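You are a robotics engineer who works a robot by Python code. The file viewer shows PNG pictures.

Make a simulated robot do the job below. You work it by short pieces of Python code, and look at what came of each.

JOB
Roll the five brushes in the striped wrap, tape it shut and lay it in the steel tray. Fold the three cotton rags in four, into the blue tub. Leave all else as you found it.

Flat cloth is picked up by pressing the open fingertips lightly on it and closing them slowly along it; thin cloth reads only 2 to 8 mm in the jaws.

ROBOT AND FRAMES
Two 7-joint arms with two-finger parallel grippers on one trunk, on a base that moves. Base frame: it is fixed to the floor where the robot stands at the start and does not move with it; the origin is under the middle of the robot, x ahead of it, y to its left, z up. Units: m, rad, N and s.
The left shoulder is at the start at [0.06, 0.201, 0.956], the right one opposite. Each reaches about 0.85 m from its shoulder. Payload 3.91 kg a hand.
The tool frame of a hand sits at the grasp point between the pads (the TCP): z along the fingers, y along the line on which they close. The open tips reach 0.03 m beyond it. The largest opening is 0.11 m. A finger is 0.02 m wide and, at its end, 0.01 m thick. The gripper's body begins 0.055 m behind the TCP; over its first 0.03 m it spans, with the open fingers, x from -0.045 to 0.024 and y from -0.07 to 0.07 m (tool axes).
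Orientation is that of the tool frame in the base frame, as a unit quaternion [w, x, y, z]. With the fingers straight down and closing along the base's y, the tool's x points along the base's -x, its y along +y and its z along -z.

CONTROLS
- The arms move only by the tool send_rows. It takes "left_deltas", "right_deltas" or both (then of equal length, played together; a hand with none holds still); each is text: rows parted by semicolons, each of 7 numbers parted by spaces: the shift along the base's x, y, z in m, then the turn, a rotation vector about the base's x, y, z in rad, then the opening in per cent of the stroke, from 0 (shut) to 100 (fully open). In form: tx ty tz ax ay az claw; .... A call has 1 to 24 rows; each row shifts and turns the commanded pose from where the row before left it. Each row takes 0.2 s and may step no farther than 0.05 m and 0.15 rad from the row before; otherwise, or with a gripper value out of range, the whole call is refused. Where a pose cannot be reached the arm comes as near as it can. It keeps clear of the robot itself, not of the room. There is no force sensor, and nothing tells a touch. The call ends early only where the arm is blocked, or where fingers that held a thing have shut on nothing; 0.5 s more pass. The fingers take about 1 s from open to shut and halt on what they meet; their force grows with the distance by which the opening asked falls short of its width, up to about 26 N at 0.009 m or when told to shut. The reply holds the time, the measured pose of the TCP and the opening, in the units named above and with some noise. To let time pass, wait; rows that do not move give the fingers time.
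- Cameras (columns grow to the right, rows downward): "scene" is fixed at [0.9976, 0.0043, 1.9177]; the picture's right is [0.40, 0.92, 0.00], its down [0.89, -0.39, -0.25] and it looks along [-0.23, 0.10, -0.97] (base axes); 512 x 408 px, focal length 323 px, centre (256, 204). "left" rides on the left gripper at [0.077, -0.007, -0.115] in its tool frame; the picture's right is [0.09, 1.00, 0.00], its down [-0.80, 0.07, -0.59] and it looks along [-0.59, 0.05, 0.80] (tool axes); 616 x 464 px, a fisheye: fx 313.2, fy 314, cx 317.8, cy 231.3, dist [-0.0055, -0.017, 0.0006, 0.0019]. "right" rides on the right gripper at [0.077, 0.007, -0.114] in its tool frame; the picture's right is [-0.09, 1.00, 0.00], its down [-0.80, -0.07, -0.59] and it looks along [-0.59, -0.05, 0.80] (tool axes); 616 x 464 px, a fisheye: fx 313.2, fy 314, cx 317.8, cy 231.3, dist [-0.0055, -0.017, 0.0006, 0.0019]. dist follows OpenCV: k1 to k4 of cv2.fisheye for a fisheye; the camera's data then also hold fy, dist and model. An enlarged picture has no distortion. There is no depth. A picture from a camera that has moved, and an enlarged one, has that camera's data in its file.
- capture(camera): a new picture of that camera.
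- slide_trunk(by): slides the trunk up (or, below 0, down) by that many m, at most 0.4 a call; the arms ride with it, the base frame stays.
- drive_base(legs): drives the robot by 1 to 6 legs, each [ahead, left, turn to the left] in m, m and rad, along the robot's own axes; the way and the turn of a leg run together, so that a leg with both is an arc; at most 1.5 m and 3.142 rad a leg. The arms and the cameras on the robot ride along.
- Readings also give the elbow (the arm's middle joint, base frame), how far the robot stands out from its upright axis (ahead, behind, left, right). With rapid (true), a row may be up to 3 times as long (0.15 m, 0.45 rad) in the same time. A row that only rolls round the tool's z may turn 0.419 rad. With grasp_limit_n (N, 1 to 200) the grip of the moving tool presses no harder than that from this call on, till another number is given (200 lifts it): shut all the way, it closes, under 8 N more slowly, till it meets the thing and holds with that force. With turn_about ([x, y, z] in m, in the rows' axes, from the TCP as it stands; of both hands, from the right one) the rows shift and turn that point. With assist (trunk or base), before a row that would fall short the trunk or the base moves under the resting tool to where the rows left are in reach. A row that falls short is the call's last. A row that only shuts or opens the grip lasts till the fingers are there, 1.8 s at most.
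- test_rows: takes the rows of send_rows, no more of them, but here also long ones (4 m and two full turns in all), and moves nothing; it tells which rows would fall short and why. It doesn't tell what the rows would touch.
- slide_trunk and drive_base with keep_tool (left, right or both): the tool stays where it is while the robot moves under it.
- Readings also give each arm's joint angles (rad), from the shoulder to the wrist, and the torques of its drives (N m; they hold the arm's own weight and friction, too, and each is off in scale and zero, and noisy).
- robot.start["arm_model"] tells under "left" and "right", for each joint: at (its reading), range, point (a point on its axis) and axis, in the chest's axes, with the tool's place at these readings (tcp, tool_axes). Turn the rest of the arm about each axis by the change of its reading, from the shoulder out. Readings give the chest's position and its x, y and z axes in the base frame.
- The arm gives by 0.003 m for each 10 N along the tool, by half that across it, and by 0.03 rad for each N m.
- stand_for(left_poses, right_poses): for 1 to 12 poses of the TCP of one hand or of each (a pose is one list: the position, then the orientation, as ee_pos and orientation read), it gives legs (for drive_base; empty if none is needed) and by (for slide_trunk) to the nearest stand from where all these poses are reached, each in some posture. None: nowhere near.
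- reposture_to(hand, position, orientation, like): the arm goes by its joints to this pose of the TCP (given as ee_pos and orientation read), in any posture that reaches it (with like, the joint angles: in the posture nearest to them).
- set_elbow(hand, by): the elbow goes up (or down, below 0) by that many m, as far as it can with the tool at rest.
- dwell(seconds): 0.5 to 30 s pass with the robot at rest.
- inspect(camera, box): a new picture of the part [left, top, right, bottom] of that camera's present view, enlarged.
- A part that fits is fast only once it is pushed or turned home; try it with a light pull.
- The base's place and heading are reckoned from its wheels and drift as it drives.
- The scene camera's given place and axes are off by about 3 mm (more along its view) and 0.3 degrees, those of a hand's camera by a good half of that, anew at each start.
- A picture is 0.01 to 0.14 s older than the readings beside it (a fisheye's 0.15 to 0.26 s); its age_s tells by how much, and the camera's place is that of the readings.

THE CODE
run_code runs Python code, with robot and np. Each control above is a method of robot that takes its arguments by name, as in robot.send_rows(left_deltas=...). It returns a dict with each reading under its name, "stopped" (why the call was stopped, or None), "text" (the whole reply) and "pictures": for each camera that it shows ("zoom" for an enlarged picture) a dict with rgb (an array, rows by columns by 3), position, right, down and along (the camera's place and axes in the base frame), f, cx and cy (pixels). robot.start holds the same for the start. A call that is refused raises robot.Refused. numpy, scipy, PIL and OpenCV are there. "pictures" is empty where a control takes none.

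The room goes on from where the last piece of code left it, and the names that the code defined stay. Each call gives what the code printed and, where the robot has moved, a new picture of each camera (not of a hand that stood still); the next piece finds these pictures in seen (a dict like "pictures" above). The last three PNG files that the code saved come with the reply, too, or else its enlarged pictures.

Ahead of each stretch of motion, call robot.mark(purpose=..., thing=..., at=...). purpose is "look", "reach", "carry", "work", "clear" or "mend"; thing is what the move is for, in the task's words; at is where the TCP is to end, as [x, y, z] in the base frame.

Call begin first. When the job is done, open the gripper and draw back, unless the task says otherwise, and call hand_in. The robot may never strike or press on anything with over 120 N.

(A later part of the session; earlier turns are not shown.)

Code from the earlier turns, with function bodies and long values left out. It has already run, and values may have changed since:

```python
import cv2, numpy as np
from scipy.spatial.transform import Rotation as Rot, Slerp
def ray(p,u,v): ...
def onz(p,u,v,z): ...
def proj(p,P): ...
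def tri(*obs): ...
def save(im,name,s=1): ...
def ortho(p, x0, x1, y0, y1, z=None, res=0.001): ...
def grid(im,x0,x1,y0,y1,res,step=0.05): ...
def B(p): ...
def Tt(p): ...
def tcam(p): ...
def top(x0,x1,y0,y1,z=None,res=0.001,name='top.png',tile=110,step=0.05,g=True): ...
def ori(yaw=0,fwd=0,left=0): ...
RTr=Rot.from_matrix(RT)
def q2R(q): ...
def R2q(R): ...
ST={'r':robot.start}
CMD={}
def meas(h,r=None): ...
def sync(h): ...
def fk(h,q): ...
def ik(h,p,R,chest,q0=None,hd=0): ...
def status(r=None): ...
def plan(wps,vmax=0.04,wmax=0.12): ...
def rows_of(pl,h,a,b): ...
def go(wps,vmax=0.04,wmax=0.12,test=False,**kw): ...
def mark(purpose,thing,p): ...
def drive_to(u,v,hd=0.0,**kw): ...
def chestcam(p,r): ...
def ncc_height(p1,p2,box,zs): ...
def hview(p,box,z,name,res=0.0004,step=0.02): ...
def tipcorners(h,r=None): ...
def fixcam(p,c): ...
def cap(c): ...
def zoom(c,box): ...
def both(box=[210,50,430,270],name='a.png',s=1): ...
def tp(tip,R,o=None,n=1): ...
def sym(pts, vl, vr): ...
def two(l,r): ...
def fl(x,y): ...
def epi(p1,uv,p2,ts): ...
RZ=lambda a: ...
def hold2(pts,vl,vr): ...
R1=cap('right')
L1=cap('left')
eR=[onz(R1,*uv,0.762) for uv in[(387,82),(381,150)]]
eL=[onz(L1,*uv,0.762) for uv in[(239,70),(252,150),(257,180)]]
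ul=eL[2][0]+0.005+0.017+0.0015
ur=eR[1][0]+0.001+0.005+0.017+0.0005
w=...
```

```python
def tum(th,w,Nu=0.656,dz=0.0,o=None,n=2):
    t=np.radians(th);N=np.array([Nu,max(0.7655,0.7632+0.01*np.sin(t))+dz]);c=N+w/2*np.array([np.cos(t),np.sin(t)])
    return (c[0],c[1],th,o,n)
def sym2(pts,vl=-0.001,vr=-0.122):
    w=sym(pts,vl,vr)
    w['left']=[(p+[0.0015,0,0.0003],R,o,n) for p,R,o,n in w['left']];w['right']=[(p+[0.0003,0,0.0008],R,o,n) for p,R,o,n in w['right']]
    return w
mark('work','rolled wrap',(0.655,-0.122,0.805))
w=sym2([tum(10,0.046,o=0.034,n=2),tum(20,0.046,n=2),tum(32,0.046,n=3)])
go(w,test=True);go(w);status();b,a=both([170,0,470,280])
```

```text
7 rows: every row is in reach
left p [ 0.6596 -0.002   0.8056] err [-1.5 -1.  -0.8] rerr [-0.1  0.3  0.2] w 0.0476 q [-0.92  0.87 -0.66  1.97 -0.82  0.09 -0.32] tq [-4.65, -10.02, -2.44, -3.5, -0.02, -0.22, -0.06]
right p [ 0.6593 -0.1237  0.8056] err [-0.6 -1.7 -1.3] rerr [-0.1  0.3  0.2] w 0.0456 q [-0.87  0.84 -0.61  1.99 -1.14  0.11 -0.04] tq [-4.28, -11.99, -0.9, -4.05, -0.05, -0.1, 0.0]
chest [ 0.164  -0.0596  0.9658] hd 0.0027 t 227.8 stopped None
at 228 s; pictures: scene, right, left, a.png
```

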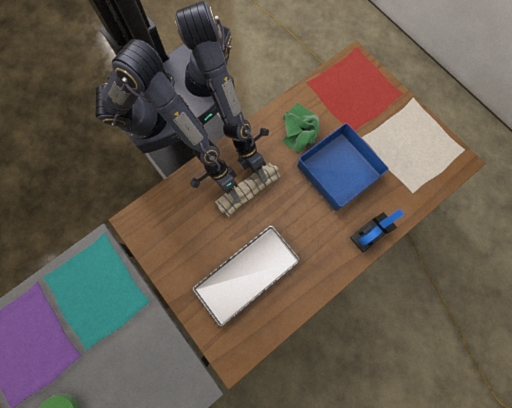

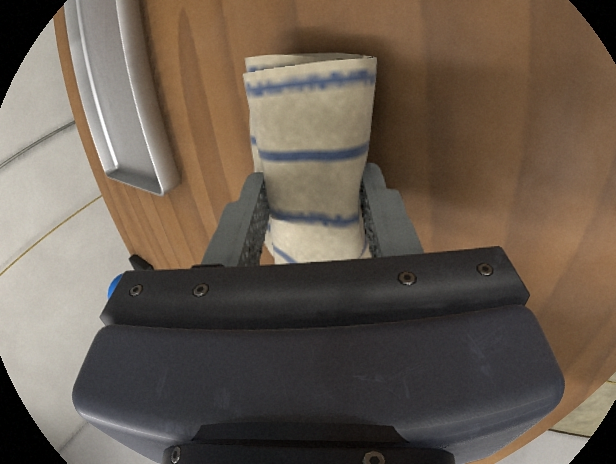

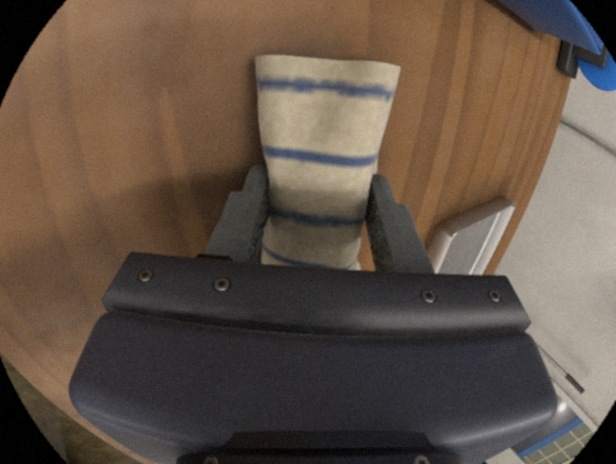

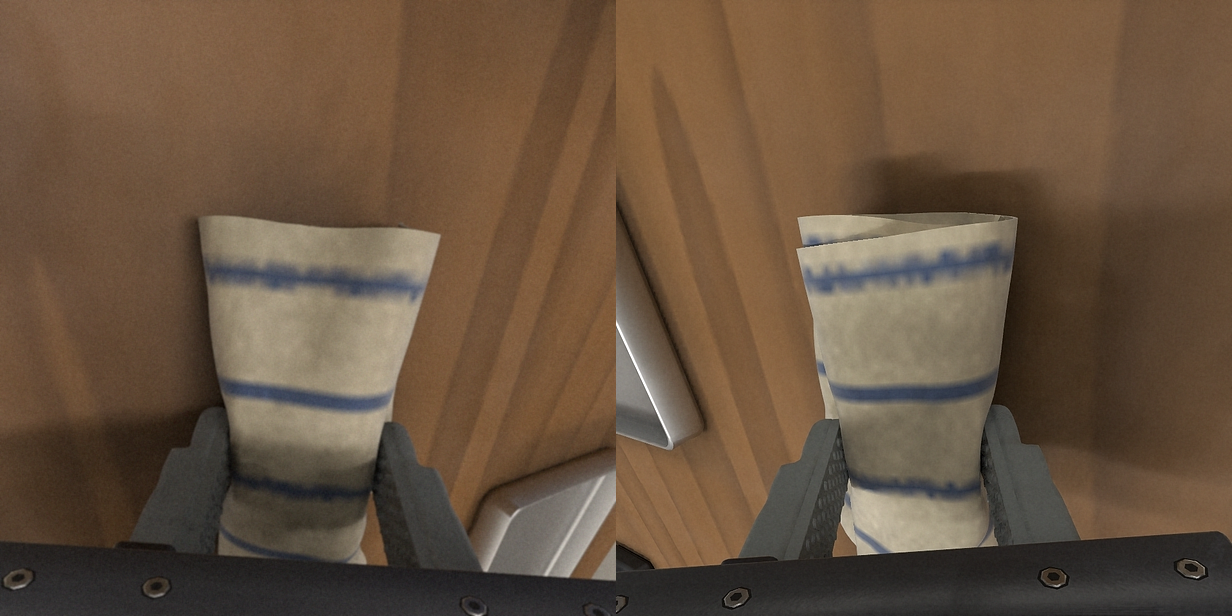

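```python
mark('work','rolled wrap',(0.64,-0.122,0.808))
w=sym2([tum(42,0.046,dz=0.002,n=3),tum(52,0.046,dz=0.002,n=3),tum(62,0.046,dz=0.0015,n=3)])
go(w,test=True);go(w);status();b,a=both([170,0,470,280])
print(Tt(ST['r']['left_elbow']),Tt(ST['r']['right_elbow']))
t=top(0.56,0.80,-0.22,0.1,z=0.795,res=0.0004,name='b.png',tile=90,step=0.02)
```

```text
9 rows: every row is in reach
STOPPED stopped in row 1 (left hand): the held thing left the tool; the commanded pose is now the measured one
left p [ 0.6594 -0.0018  0.8062] err [17.6 -0.8 -2. ] rerr [ 0.1 30.   0.3] w 0.0323 q [ 0.11  0.88  0.66  1.98 -1.79  0.93  0.15] tq [-6.6, -10.77, 5.03, -2.44, -0.45, -0.08, 0.03]
right p [ 0.6585 -0.1225  0.8054] err [17.9 -0.5 -3.3] rerr [-0.2 30.1 -0.3] w 0.0394 q [-0.91  0.86 -0.65  1.99 -1.02  0.08 -0.13] tq [-3.93, -11.76, -1.1, -4.34, 0.02, -0.23, -0.09]
chest [ 0.1641 -0.059   0.966 ] hd 0.0027 t 230.9 stopped stopped in row 1 (left hand): the held thing left the tool; the commanded pose is now the measured one
Traceback (most recent call last):
  File "code79", line 4, in <module>
    go(w,test=True);go(w);status();b,a=both([170,0,470,280])
                    ~~^^^
  File "code7", line 82, in go
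    print('STOPPED',r['stopped']);status();raise RuntimeError('stopped')
                                           ^^^^^^^^^^^^^^^^^^^^^^^^^^^^^
RuntimeError: stopped
at 231 s; pictures: scene, right, left
```

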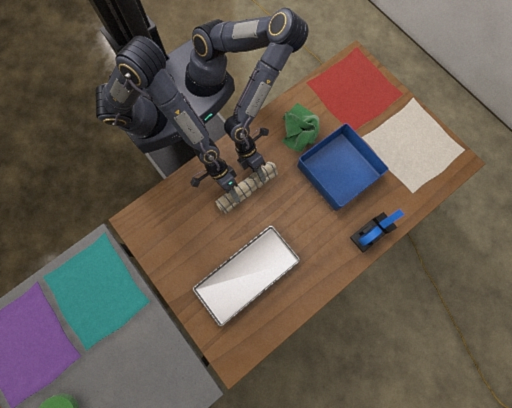

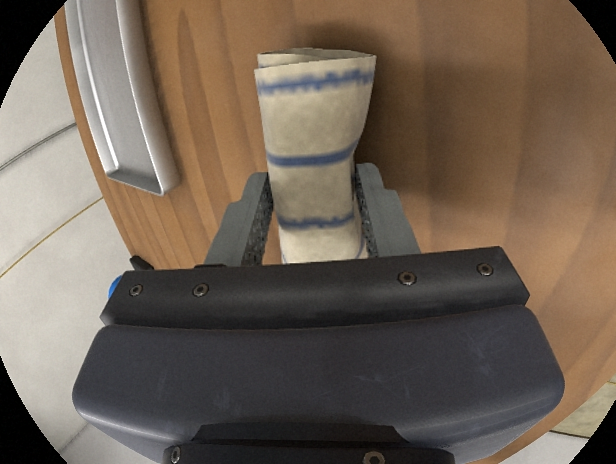

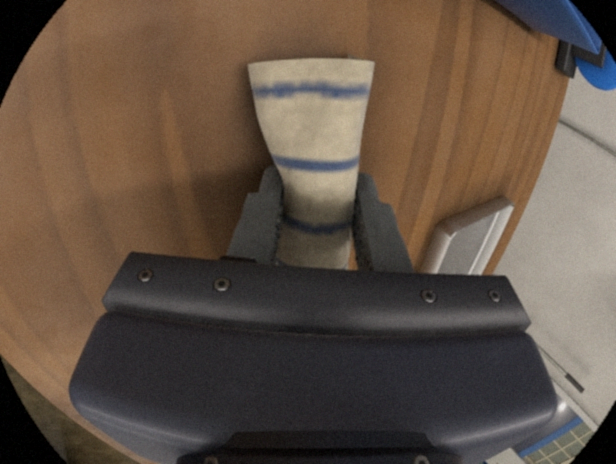

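```python
for h in('left','right'):sync(h)
status();b,a=both([190,20,450,280])
t=top(0.58,0.78,-0.22,0.1,z=0.782,res=0.0003,name='b.png',tile=70,step=0.02)
print(ST['r']['text'][:1500])
```

```text
left p [ 0.6594 -0.0018  0.8062] err [0. 0. 0.] rerr [0. 0. 0.] w 0.0323 q [ 0.11  0.88  0.66  1.98 -1.79  0.93  0.15] tq [-6.6, -10.77, 5.03, -2.44, -0.45, -0.08, 0.03]
right p [ 0.6585 -0.1225  0.8054] err [0. 0. 0.] rerr [0. 0. 0.] w 0.0394 q [-0.91  0.86 -0.65  1.99 -1.02  0.08 -0.13] tq [-3.93, -11.76, -1.1, -4.34, 0.02, -0.23, -0.09]
chest [ 0.1641 -0.059   0.966 ] hd 0.0027 t 230.9 stopped stopped in row 1 (left hand): the held thing left the tool; the commanded pose is now the measured one
clock: 230.9
left_ee_pos: [0.6368, 0.1711, 0.8062]
left_orientation: [0.166, 0.583, 0.765, 0.22]
left_width: 0.0323
left_joint angles: [0.108, 0.876, 0.663, 1.977, -1.791, 0.927, 0.15]
left_joint torques: [-6.6, -10.77, 5.03, -2.44, -0.45, -0.08, 0.03]
left_elbow: [0.399, 0.36, 1.16]
right_ee_pos: [0.6676, 0.0544, 0.8054]
right_orientation: [-0.217, 0.763, -0.585, 0.169]
right_width: 0.0394
right_joint angles: [-0.906, 0.86, -0.654, 1.991, -1.018, 0.084, -0.133]
right_joint torques: [-3.93, -11.76, -1.1, -4.34, 0.02, -0.23, -0.09]
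right_elbow: [0.406, -0.042, 1.242]
left joints allow a turn about the tool's z of: [2.793, -2.618]
right joints allow a turn about the tool's z of: [2.618, -2.793]
trunk travel left (down, up): [-0.41, 0.18]
robot x, y, heading: [0.1706, -0.0117, 0.268]
stands out: [0.54, 0.29, 0.38, 0.3]
chest position: [0.1738, -0.0139, 0.966]
chest axes: [[0.9646, 0.2638, -0.002], [-0.2638, 0.9646, -0.0006], [0.0018, 0.0011, 1.0]]
stopped in row 1 (left hand): the held thing left the tool; the commanded pose is now the measured one
at 233 s; pictures: a.png, b.png
```

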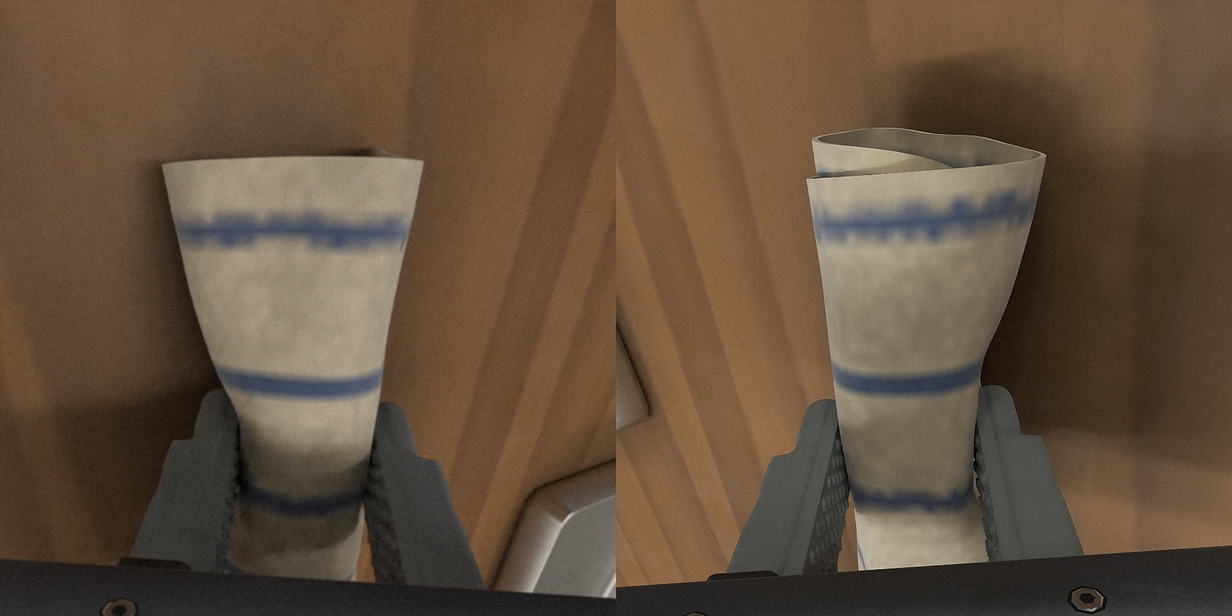

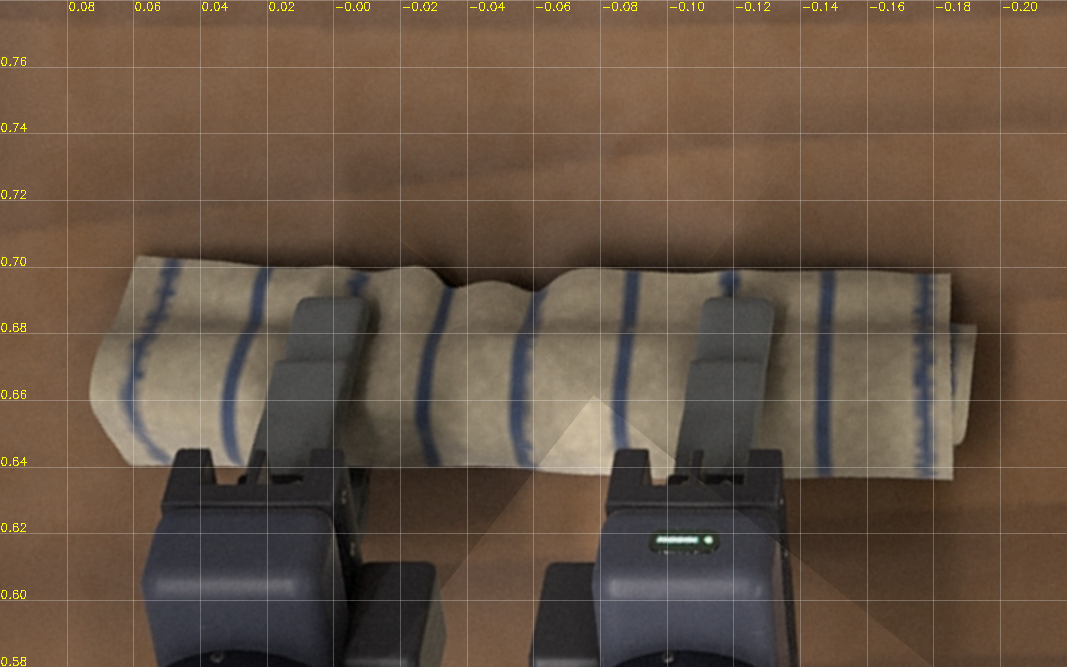

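```python
mark('work','rolled wrap',CMD['right'][0])
ST['r']=robot.set_elbow(hand='right',by=-0.07);print(ST['r']['stopped']);status()
for h in('left','right'):sync(h)
b,a=both([190,20,450,280])
```

```text
None
left p [ 0.6593 -0.0025  0.8058] err [-0.1 -0.6 -0.4] rerr [0. 0. 0.] w 0.0323 q [ 0.11  0.87  0.66  1.98 -1.79  0.92  0.15] tq [-6.14, -11.82, 5.63, -2.77, -0.31, 0.09, -0.08]
right p [ 0.6588 -0.1231  0.8053] err [ 0.3 -0.6 -0.1] rerr [0.  0.2 0. ] w 0.033 q [ 0.07  0.83  0.59  1.99 -1.77  0.87  0.16] tq [-4.96, -14.24, 4.45, -2.89, -0.52, -0.11, 0.0]
chest [ 0.1643 -0.0597  0.9656] hd 0.0027 t 234.8 stopped None
at 235 s; pictures: scene, right, a.png
```

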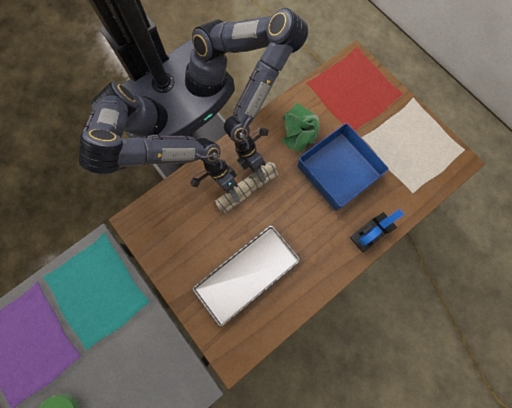

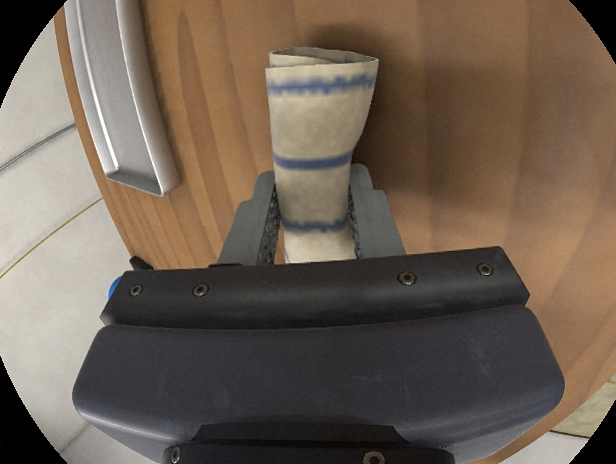

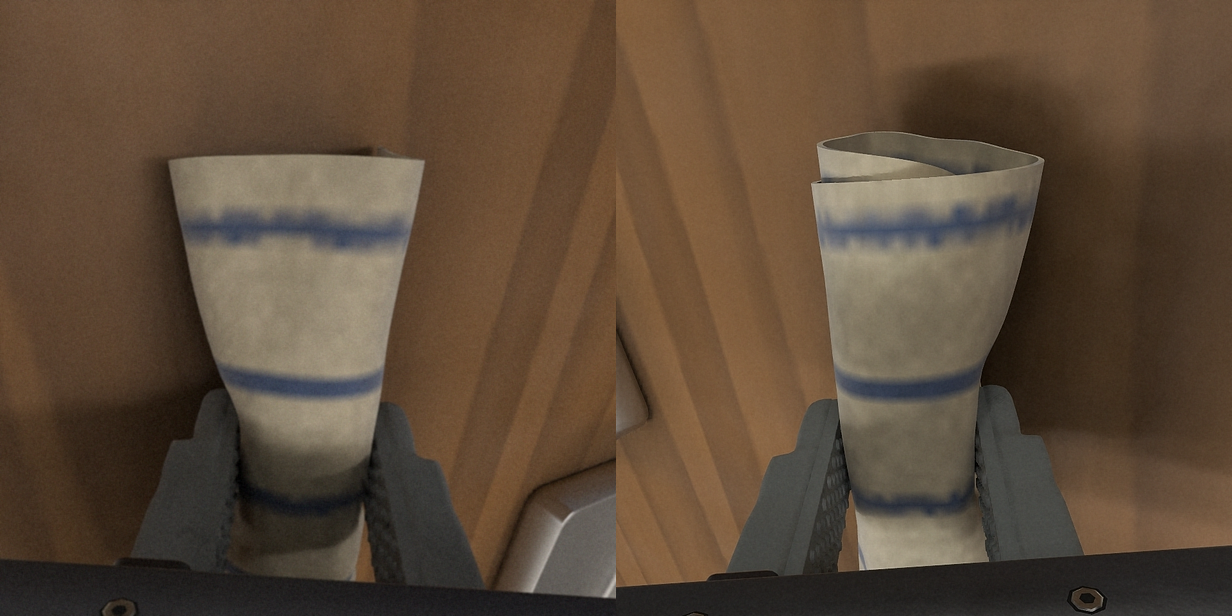

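```python
def sym2(pts,vl=-0.002,vr=-0.123): return sym(pts,vl,vr)
def tum(th,w,Nu=0.656,dz=0.0,o=None,n=2):
    t=np.radians(th);N=np.array([Nu,0.7625+0.009*np.sin(t)+dz]);c=N+w/2*np.array([np.cos(t),np.sin(t)])
    return (c[0],c[1],th,o,n)
mark('work','rolled wrap',(0.65,-0.123,0.803))
go(sym2([tum(32,0.033,Nu=0.6625,n=2),tum(32,0.033,Nu=0.6625,o=0.027,n=1)]));status()
b,a=both([190,20,450,280])
```

```text
left p [ 0.6607 -0.0021  0.8021] err [ 0.1 -0.1  0.6] rerr [0.1 0.1 0.1] w 0.0279 q [ 0.11  0.88  0.65  1.97 -1.8   0.92  0.15] tq [-5.8, -10.96, 5.33, -2.49, -0.29, -0.01, 0.0]
right p [ 0.6604 -0.1227  0.8013] err [-0.1  0.3 -0.2] rerr [-0.  -0.2 -0.2] w 0.0245 q [ 0.07  0.84  0.58  1.99 -1.79  0.86  0.18] tq [-4.04, -14.53, 4.64, -2.89, -0.31, -0.03, -0.04]
chest [ 0.1642 -0.0595  0.9656] hd 0.0027 t 238.2 stopped None
at 238 s; pictures: scene, right, left, a.png
```

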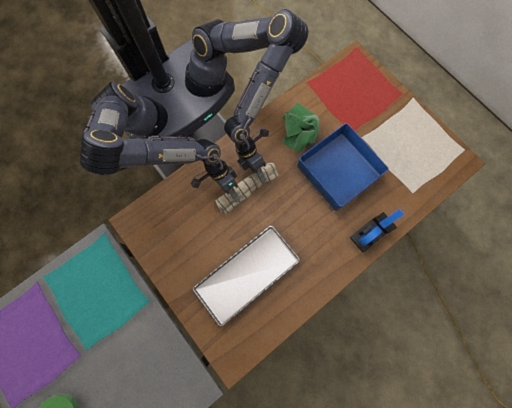

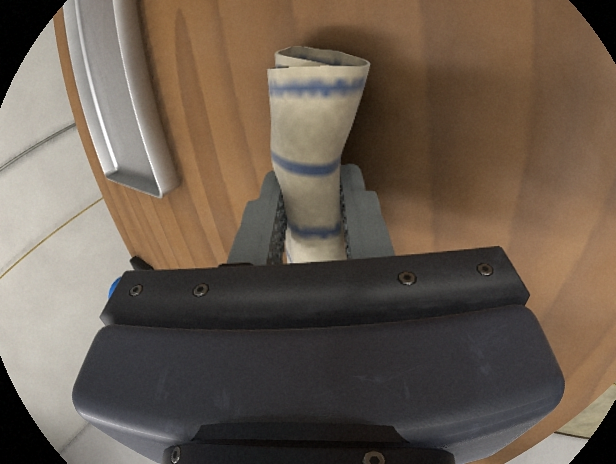

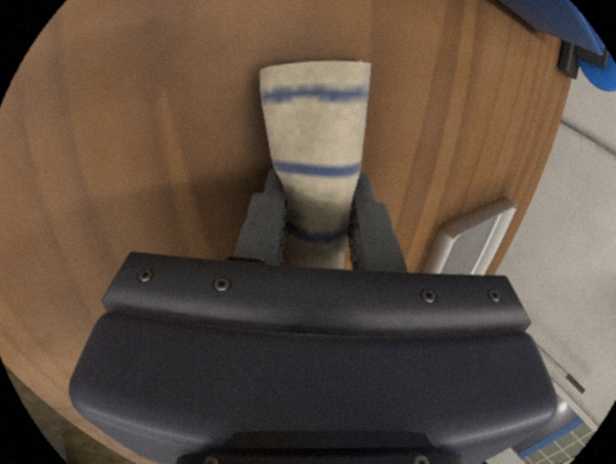

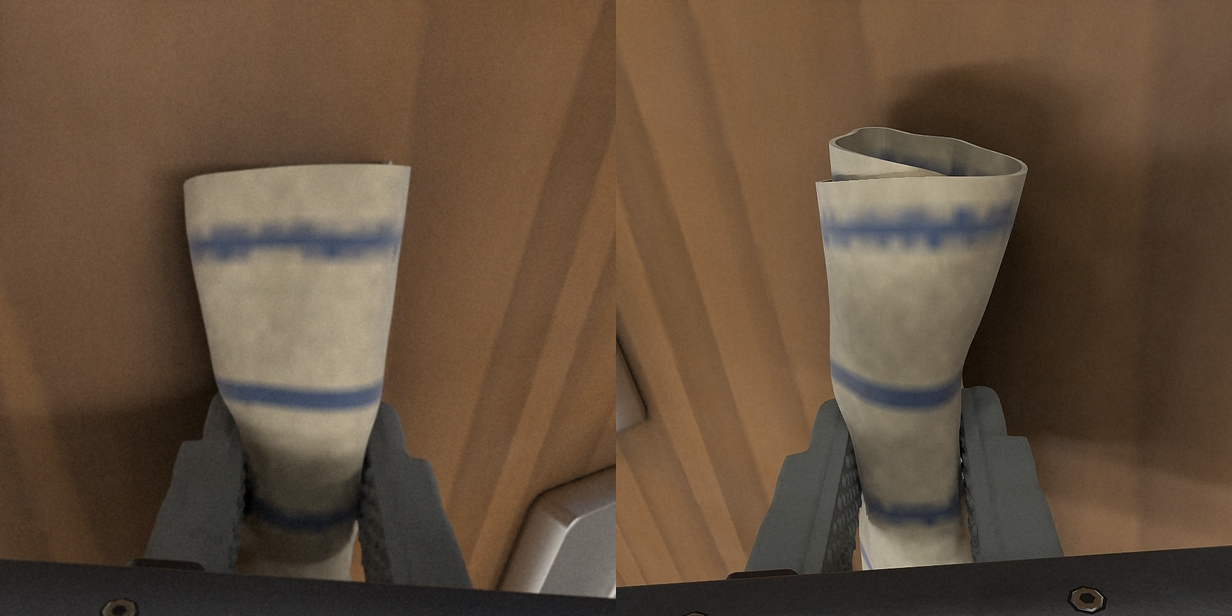

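```python
mark('work','rolled wrap',(0.64,-0.123,0.80))
w=sym2([tum(41,0.027,Nu=0.664,dz=0.001,n=3),tum(51,0.027,Nu=0.663,dz=0.002,n=3),tum(60,0.027,Nu=0.662,dz=0.003,n=3)])
go(w,test=True);go(w);status();b,a=both([190,20,450,280])
t=top(0.58,0.78,-0.22,0.1,z=0.785,res=0.0003,name='b.png',tile=70,step=0.02)
```

```text
9 rows: every row is in reach
STOPPED stopped in row 1 (right hand): the held thing left the tool; the commanded pose is now the measured one
left p [ 0.6601 -0.0017  0.8016] err [17.4  0.3  1.6] rerr [-0.1 27.   0. ] w 0.0272 q [ 0.11  0.88  0.65  1.99 -1.83  0.92  0.19] tq [-5.03, -11.26, 4.47, -2.13, -0.36, 0.03, 0.02]
right p [ 0.6602 -0.1227  0.8015] err [17.5  0.3  1.5] rerr [-0.2 27.  -0.3] w 0.0272 q [ 0.07  0.84  0.57  2.   -1.82  0.87  0.2 ] tq [-4.72, -14.3, 4.38, -2.97, -0.49, 0.21, -0.02]
chest [ 0.1641 -0.0595  0.9656] hd 0.0027 t 238.8 stopped stopped in row 1 (right hand): the held thing left the tool; the commanded pose is now the measured one
Traceback (most recent call last):
  File "code83", line 4, in <module>
    go(w,test=True);go(w);status();b,a=both([190,20,450,280])
                    ~~^^^
  File "code7", line 82, in go
    print('STOPPED',r['stopped']);status();raise RuntimeError('stopped')
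                                           ^^^^^^^^^^^^^^^^^^^^^^^^^^^^^
RuntimeError: stopped
at 239 s; pictures: scene, right
```

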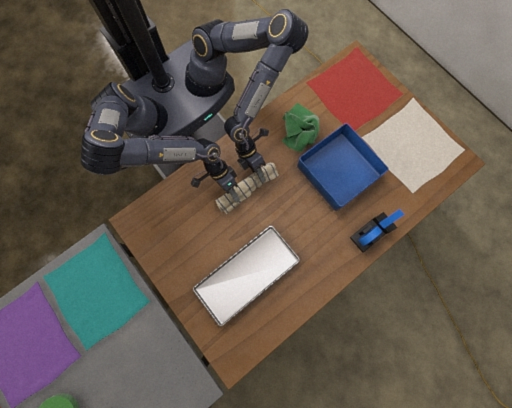

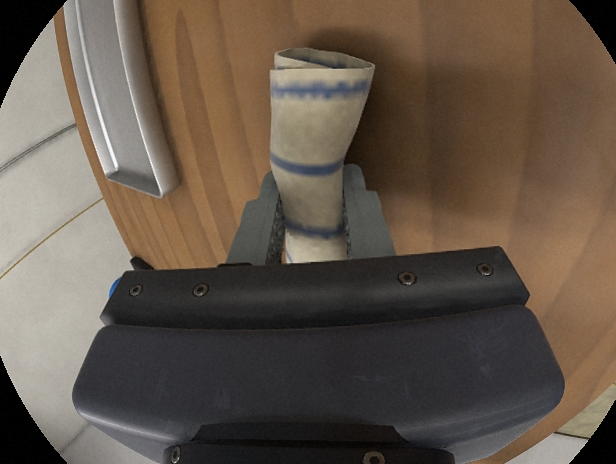

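```python
for h in('left','right'):sync(h)
mark('work','rolled wrap',(0.64,-0.123,0.80))
w=sym2([tum(41,0.027,Nu=0.664,dz=0.001,n=3),tum(51,0.027,Nu=0.663,dz=0.002,n=3),tum(60,0.027,Nu=0.662,dz=0.003,n=3)])
go(w);status();b,a=both([190,20,450,280])
t=top(0.58,0.78,-0.22,0.1,z=0.785,res=0.0003,name='b.png',tile=70,step=0.02)
```

```text
left p [ 0.6427 -0.002   0.8001] err [-0.1  0.   0.1] rerr [ 0.1 -0.1 -0.1] w 0.0269 q [ 0.04  1.03  0.53  2.23 -2.56  1.35  0.78] tq [-5.57, -11.37, 4.67, -1.07, -0.53, 0.54, -0.06]
right p [ 0.643  -0.1229  0.8   ] err [0.2 0.1 0. ] rerr [ 0.2 -0.1  0.1] w 0.0272 q [ 0.02  1.    0.48  2.24 -2.56  1.32  0.83] tq [-4.48, -14.19, 4.05, -1.43, -0.64, 0.74, -0.06]
chest [ 0.1642 -0.0595  0.9656] hd 0.0027 t 241.6 stopped None
at 242 s; pictures: scene, right, left, a.png, b.png
```

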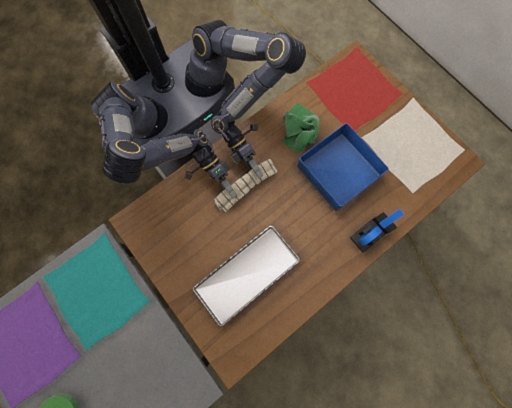

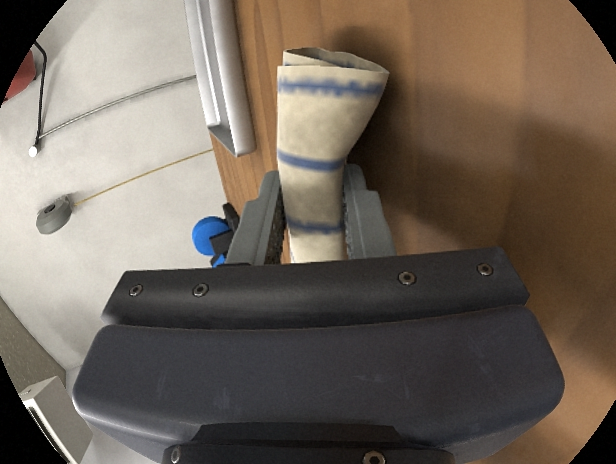

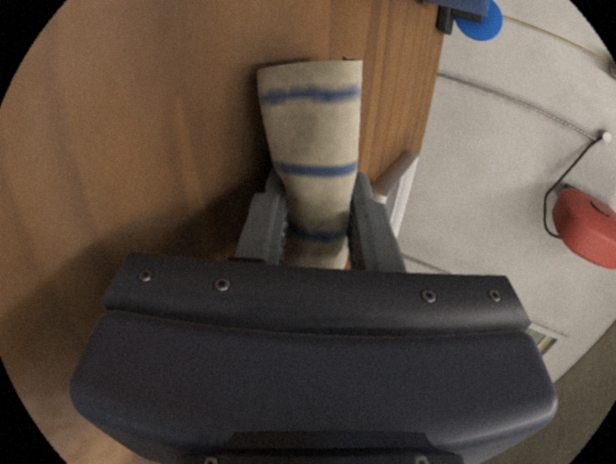

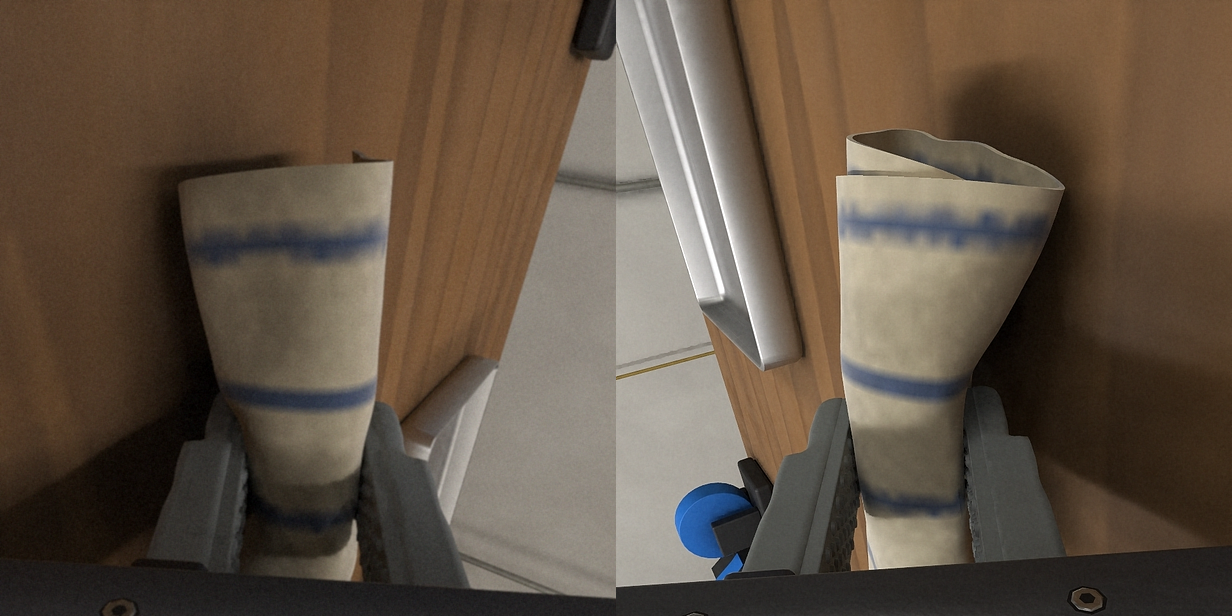

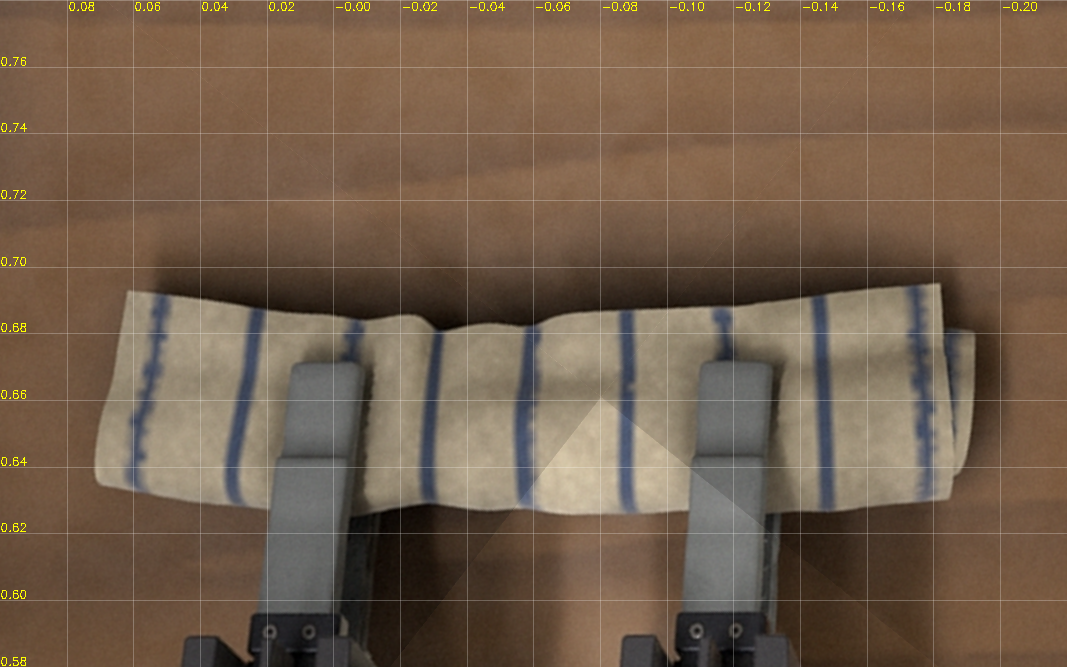

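```python
mark('clear','rolled wrap',(0.64,-0.215,0.803))
pl_,pr_=CMD['left'][0].copy(),CMD['right'][0].copy()
w=two([(pl_+[0,0,0.001],None,0.033,1),(pl_+[0,0.045,0.001],None,None,4),(pl_+[0,0.092,0.002],None,None,3)],
      [(pr_+[0,0,0.001],None,0.033,1),(pr_+[0,-0.045,0.001],None,None,4),(pr_+[0,-0.092,0.002],None,None,3)])
go(w,test=True);go(w);status();b,a=both([190,90,450,290])
t=top(0.58,0.78,-0.24,0.12,z=0.778,res=0.0003,name='b.png',tile=70,step=0.02)
```

```text
8 rows: every row is in reach
left p [0.6426 0.0897 0.8023] err [-0.2 -0.3  0.3] rerr [ 0.1  0.  -0.1] w 0.033 q [ 0.29  0.86  0.44  2.34 -2.79  1.18  0.82] tq [-5.58, -10.22, 3.94, -1.11, -0.41, 0.55, -0.13]
right p [ 0.6437 -0.2155  0.8029] err [ 0.9 -0.5  0.9] rerr [ 0.1 -0.   0.1] w 0.0333 q [ 0.27  0.83  0.39  2.35 -2.81  1.15  0.87] tq [-4.25, -12.67, 3.48, -1.32, -0.47, 0.69, -0.09]
chest [ 0.164  -0.0596  0.9656] hd 0.0027 t 243.6 stopped None
at 244 s; pictures: scene, right, left, a.png, b.png
```

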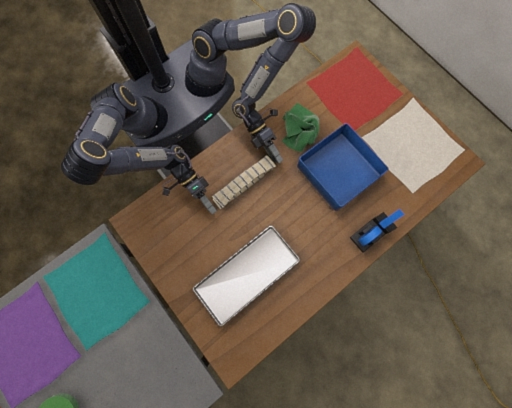

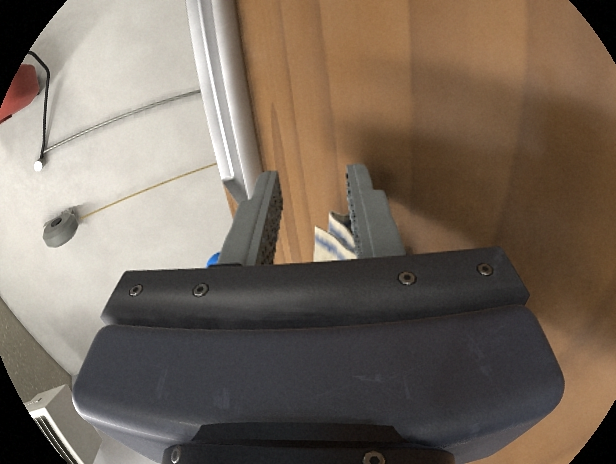

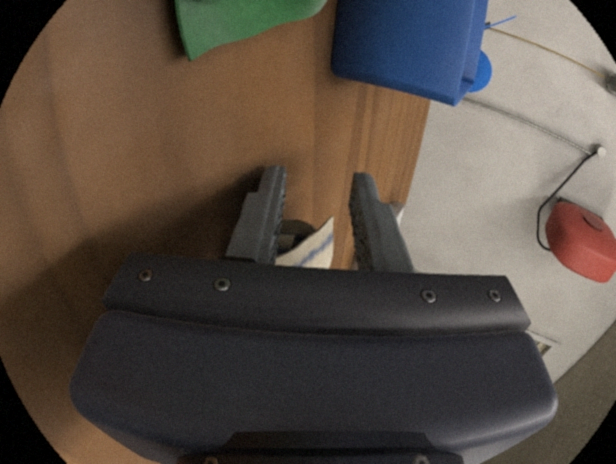

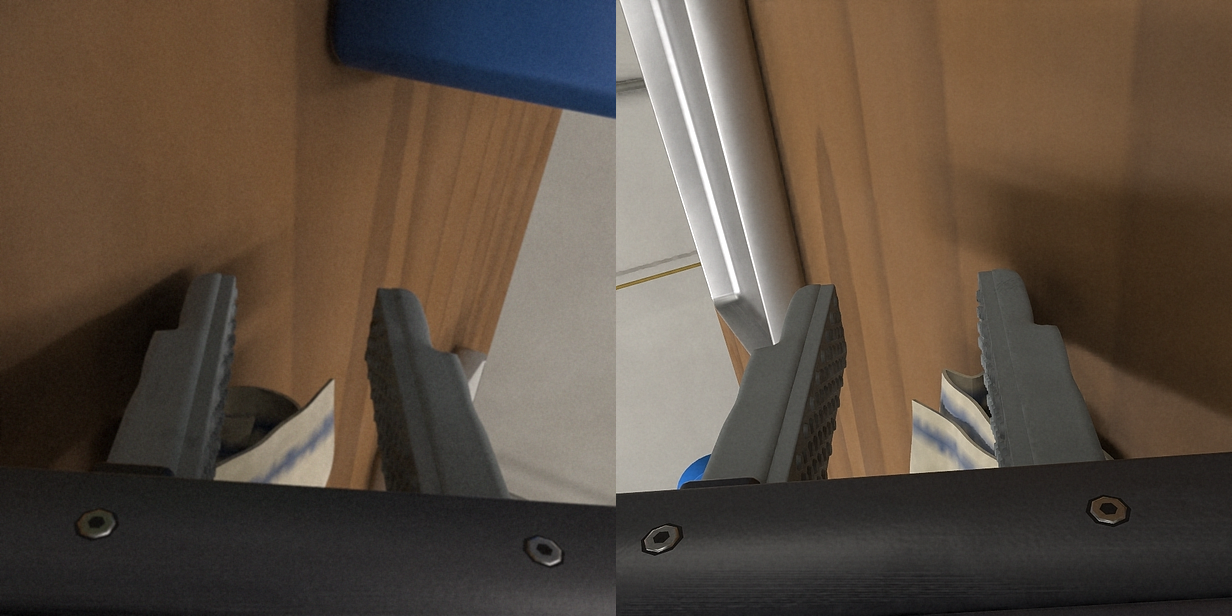

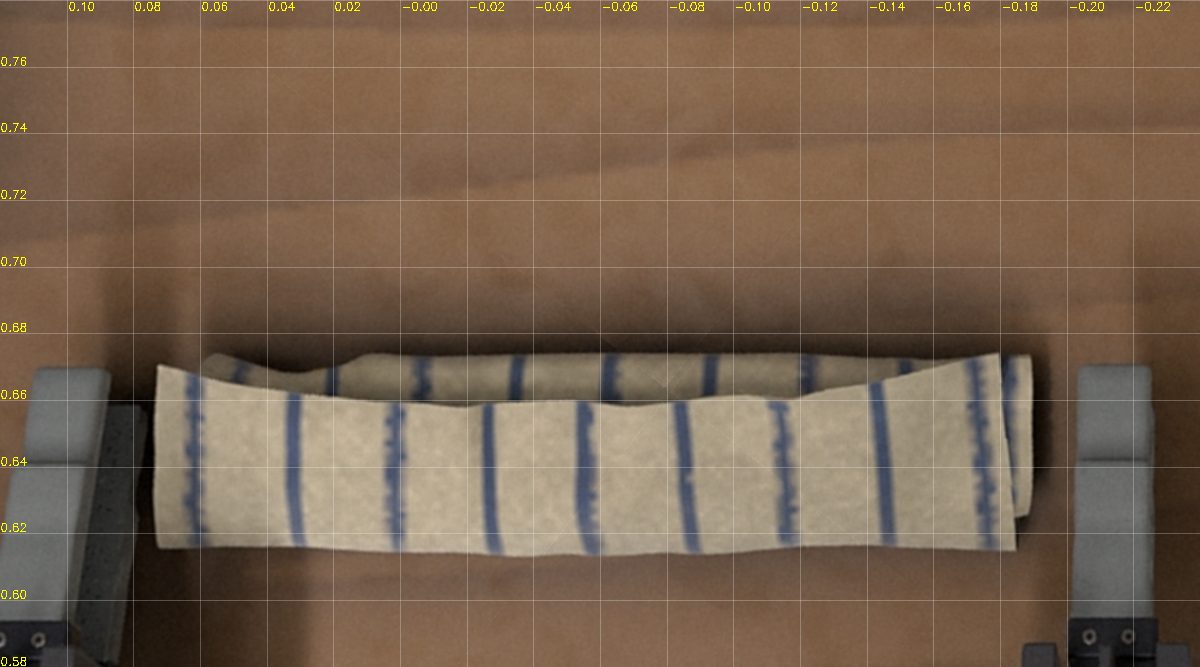

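```python
dup=np.array([0,0.625,0.781]);dup/=np.linalg.norm(dup);nS=np.array([0,-dup[2],dup[1]]);eS=np.array([1.,0,0])
def Rtape(e,s,al):
    al=np.radians(al);a=np.cos(al)*e+np.sin(al)*s;x=np.sin(al)*e-np.cos(al)*s
    return Rot.from_matrix(np.stack([x,np.cross(a,x),a],1))
AL=38;RG=Rtape(eS,-dup,AL)
c=np.array([0.245,-0.01,0.966]);tipG=np.array([1.087,0.256,0.873])
q=ST['r']['left_joint angles']
for q0 in[q,[0.2,1.1,0.2,0.9,-1.5,0.5,-1.0],[0.2,1.1,0.2,0.9,1.5,0.5,2.0]]:
    print(ik('left',tp(tipG,RG)[0],RG,c,q0))
b=np.radians(45);RAp=Rtape(np.array([0,-1.,0]),np.array([-np.cos(b),0,-np.sin(b)]),AL)
for q0 in[q,[0.2,1.1,0.2,0.9,-1.5,0.5,-1.0],[0.2,1.1,0.2,0.9,1.5,0.5,2.0]]:
    print('apply',ik('left',tp((0.69,-0.05,0.82),RAp)[0],RAp,c,q0))
print((RG*CMD['left'][1].inv()).magnitude(),(RAp*RG.inv()).as_rotvec())
```

```text
(array([ 0.3192,  1.1673,  0.3083,  0.6299, -2.8123, -0.545 , -0.3709]), 0.0002)
(array([ 0.1511,  1.1642, -0.2614,  0.6289, -2.1202, -0.6512, -0.6036]), 0.0001)
(array([ 0.1374,  1.1678, -0.3094,  0.6292,  1.073 ,  0.6637,  2.5258]), 0.0001)
apply (array([ 0.1994,  1.0759,  0.4483,  1.4172, -2.8123, -1.1695, -1.1585]), 0.0001)
apply (array([ 0.0291,  1.0289,  0.1688,  1.4168, -2.5706, -1.2432, -1.3207]), 0.0)
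apply (array([-0.0317,  1.0225,  0.0713,  1.4169,  0.6478,  1.276 ,  1.7717]), 0.0)
1.072276225050745 [-0.0868  0.0868 -1.5691]
at 244 s; pictures: none, as the robot has not moved
```

```python
mark('reach','tape strip',(0.76,0.24,0.97))
Rl=CMD['left'][1]
w=two([((0.635,0.105,0.85),None,0.036,2),((0.68,0.19,0.975),Rot.from_rotvec(Rl.apply([0,0,1])*0.5)*ori(-90,0)*ori(-90,0).inv()*Rl,0.04)],
      [((0.635,-0.228,0.84),ori(90,50),0.02,2),((0.565,-0.275,0.865),ori(90,2),0.0)])
print(w['left'][1][1].apply([1,0,0]))
go(w,test=True,wmax=0.14);go(w,wmax=0.14);status()
r=drive_to(0.245,-0.01);status()
```

```text
[0.2397 0.8776 0.4152]
8 rows: every row is in reach
left p [0.68   0.1899 0.9754] err [-0.  -0.1  0.4] rerr [-0.4 -0.1  0.3] w 0.0398 q [ 0.33  0.16  0.33  2.17 -2.49  0.33  0.1 ] tq [-3.33, -7.22, 3.19, -4.58, -0.3, 0.51, 0.0]
right p [ 0.5659 -0.2754  0.8661] err [ 0.9 -0.4  1.1] rerr [-0.1  0.2  0.2] w 0.0 q [ 0.27  0.35  0.41  2.   -0.63  0.92 -1.05] tq [-2.98, -11.33, 3.48, -4.85, 0.07, -0.01, -0.06]
chest [ 0.1635 -0.0596  0.9656] hd 0.0027 t 245.9 stopped None
left p [0.7633 0.2334 0.9747] err [0. 0. 0.] rerr [0. 0. 0.] w 0.0398 q [ 0.33  0.16  0.33  2.17 -2.49  0.33  0.1 ] tq [-3.64, -8.01, 2.65, -4.66, -0.26, 0.44, -0.05]
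right p [ 0.6478 -0.2307  0.8654] err [0. 0. 0.] rerr [0. 0. 0.] w 0.0 q [ 0.27  0.36  0.41  2.   -0.63  0.92 -1.05] tq [-3.56, -10.94, 3.11, -4.65, 0.0, -0.03, -0.05]
chest [ 0.2459 -0.014   0.9656] hd -0.0003 t 247.3 stopped None
at 247 s; pictures: scene, right, left
```

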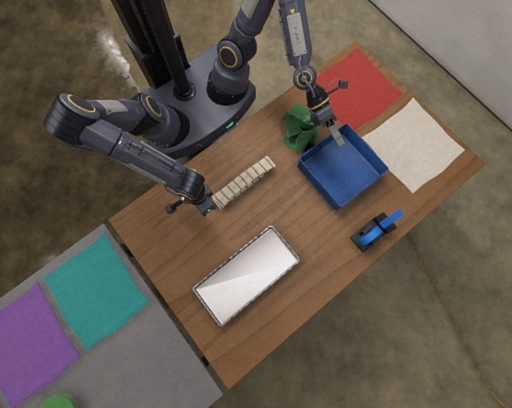

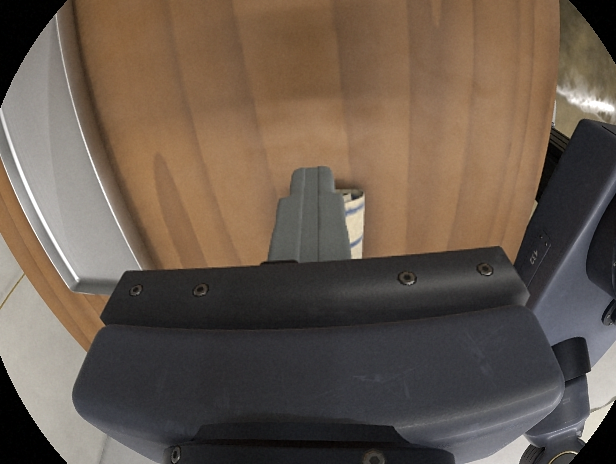

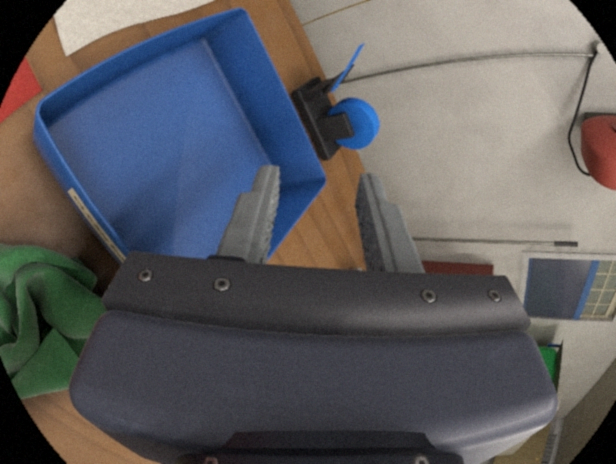

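```python
a=zoom('left',[285,30,395,170]);save(a['rgb'],'a.png',1.5)
for P in[(1.0672,0.2649,0.8828),(1.0905,0.2644,0.8829),(1.0662,0.2084,0.8123),(1.0441,0.2353,0.8427)]: print(P,(proj(a,P)*1.5).round())
c=Tt(ST['r']['chest position']);aG=RG.apply([0,0,1])
pre=tp(tipG-0.055*aG,RG)[0]
q0=np.array(ST['r']['left_joint angles']);q1,e=ik('left',pre,RG,c,[0.2,1.0,0.0,1.0,-2.4,-0.6,-0.5]);print(q1,e)
for s in np.linspace(0,1,6):
    p,R,_=fk('left',q0+s*(q1-q0));print(round(s,1),p+c,R.apply([0,0,1]).round(2))
```

```text
(1.0672, 0.2649, 0.8828) [562. 165.]
(1.0905, 0.2644, 0.8829) [601. 137.]
(1.0662, 0.2084, 0.8123) [391. 504.]
(1.0441, 0.2353, 0.8427) [414. 397.]
[ 0.2956  0.9572  0.0596  0.9074 -2.3676 -0.5474 -0.6442] 0.0
0.0 [0.7618 0.2344 0.9773] [ 0.87 -0.   -0.49]
0.2 [0.8282 0.2448 0.9746] [ 0.85 -0.08 -0.51]
0.4 [0.8888 0.2586 0.9659] [ 0.84 -0.16 -0.52]
0.6 [0.9419 0.2727 0.952 ] [ 0.83 -0.24 -0.51]
0.8 [0.986  0.2838 0.9342] [ 0.81 -0.31 -0.5 ]
1.0 [1.02   0.2887 0.9139] [ 0.79 -0.38 -0.48]
at 247 s; pictures: a.png
```

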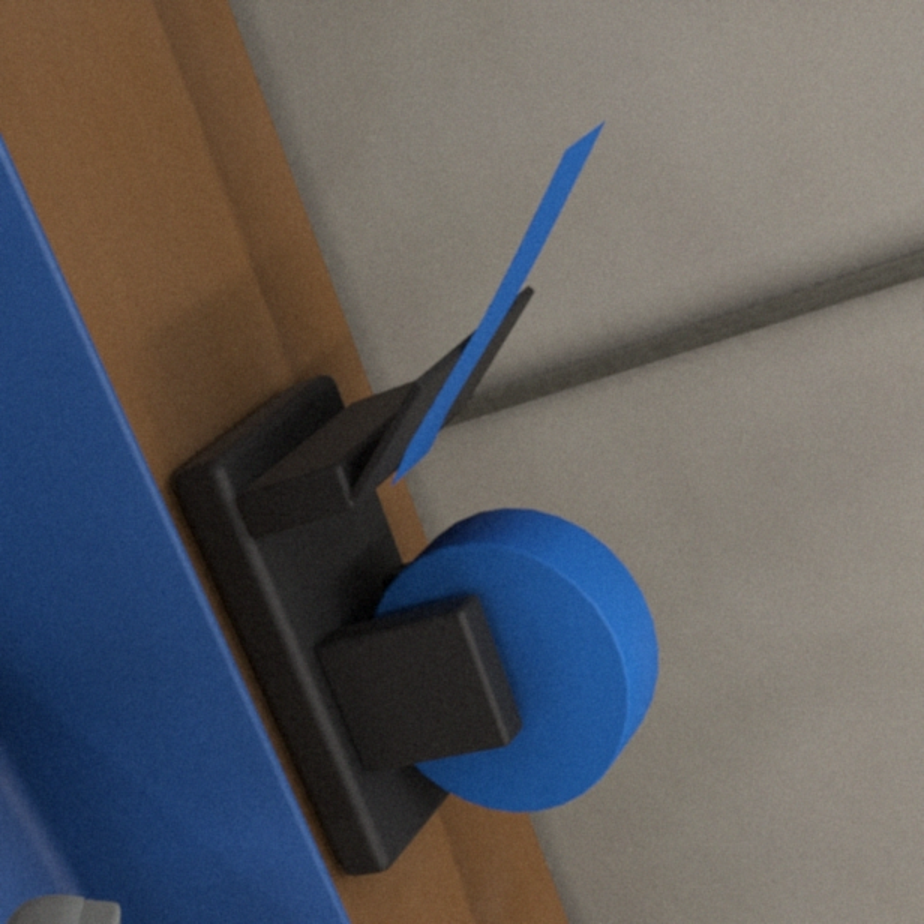

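```python
La=a
def repost(h,p,R,like):
    r=robot.reposture_to(hand=h,position=[float(x) for x in B(p)],orientation=[float(x) for x in R2q(RTr*R)],like=[float(x) for x in like]);ST['r']=r
    print('reposture',r['stopped']);CMD[h][0]=np.array(p,float);CMD[h][1]=R;return r
mark('reach','tape strip',pre)
repost('left',pre+[0,0.002,0.002],RG,q1);status()
Lb=zoom('left',[220,50,420,250]);save(Lb['rgb'],'a.png',1.5)
```

```text
reposture None
left p [1.0198 0.2909 0.9156] err [-0.2  0.2 -0.3] rerr [-0.   0.1  0.1] w 0.0398 q [ 0.3   0.94  0.05  0.92 -2.36 -0.55 -0.65] tq [-8.51, -15.72, 2.86, -5.2, 0.38, 0.05, 0.04]
right p [ 0.6473 -0.2307  0.8657] err [-0.5  0.   0.3] rerr [0. 0. 0.] w 0.0 q [ 0.27  0.35  0.41  2.   -0.63  0.92 -1.05] tq [-3.46, -10.3, 3.19, -4.88, 0.01, -0.07, -0.05]
chest [ 0.2464 -0.014   0.9655] hd -0.0003 t 250.0 stopped None
at 250 s; pictures: scene, left, a.png
```

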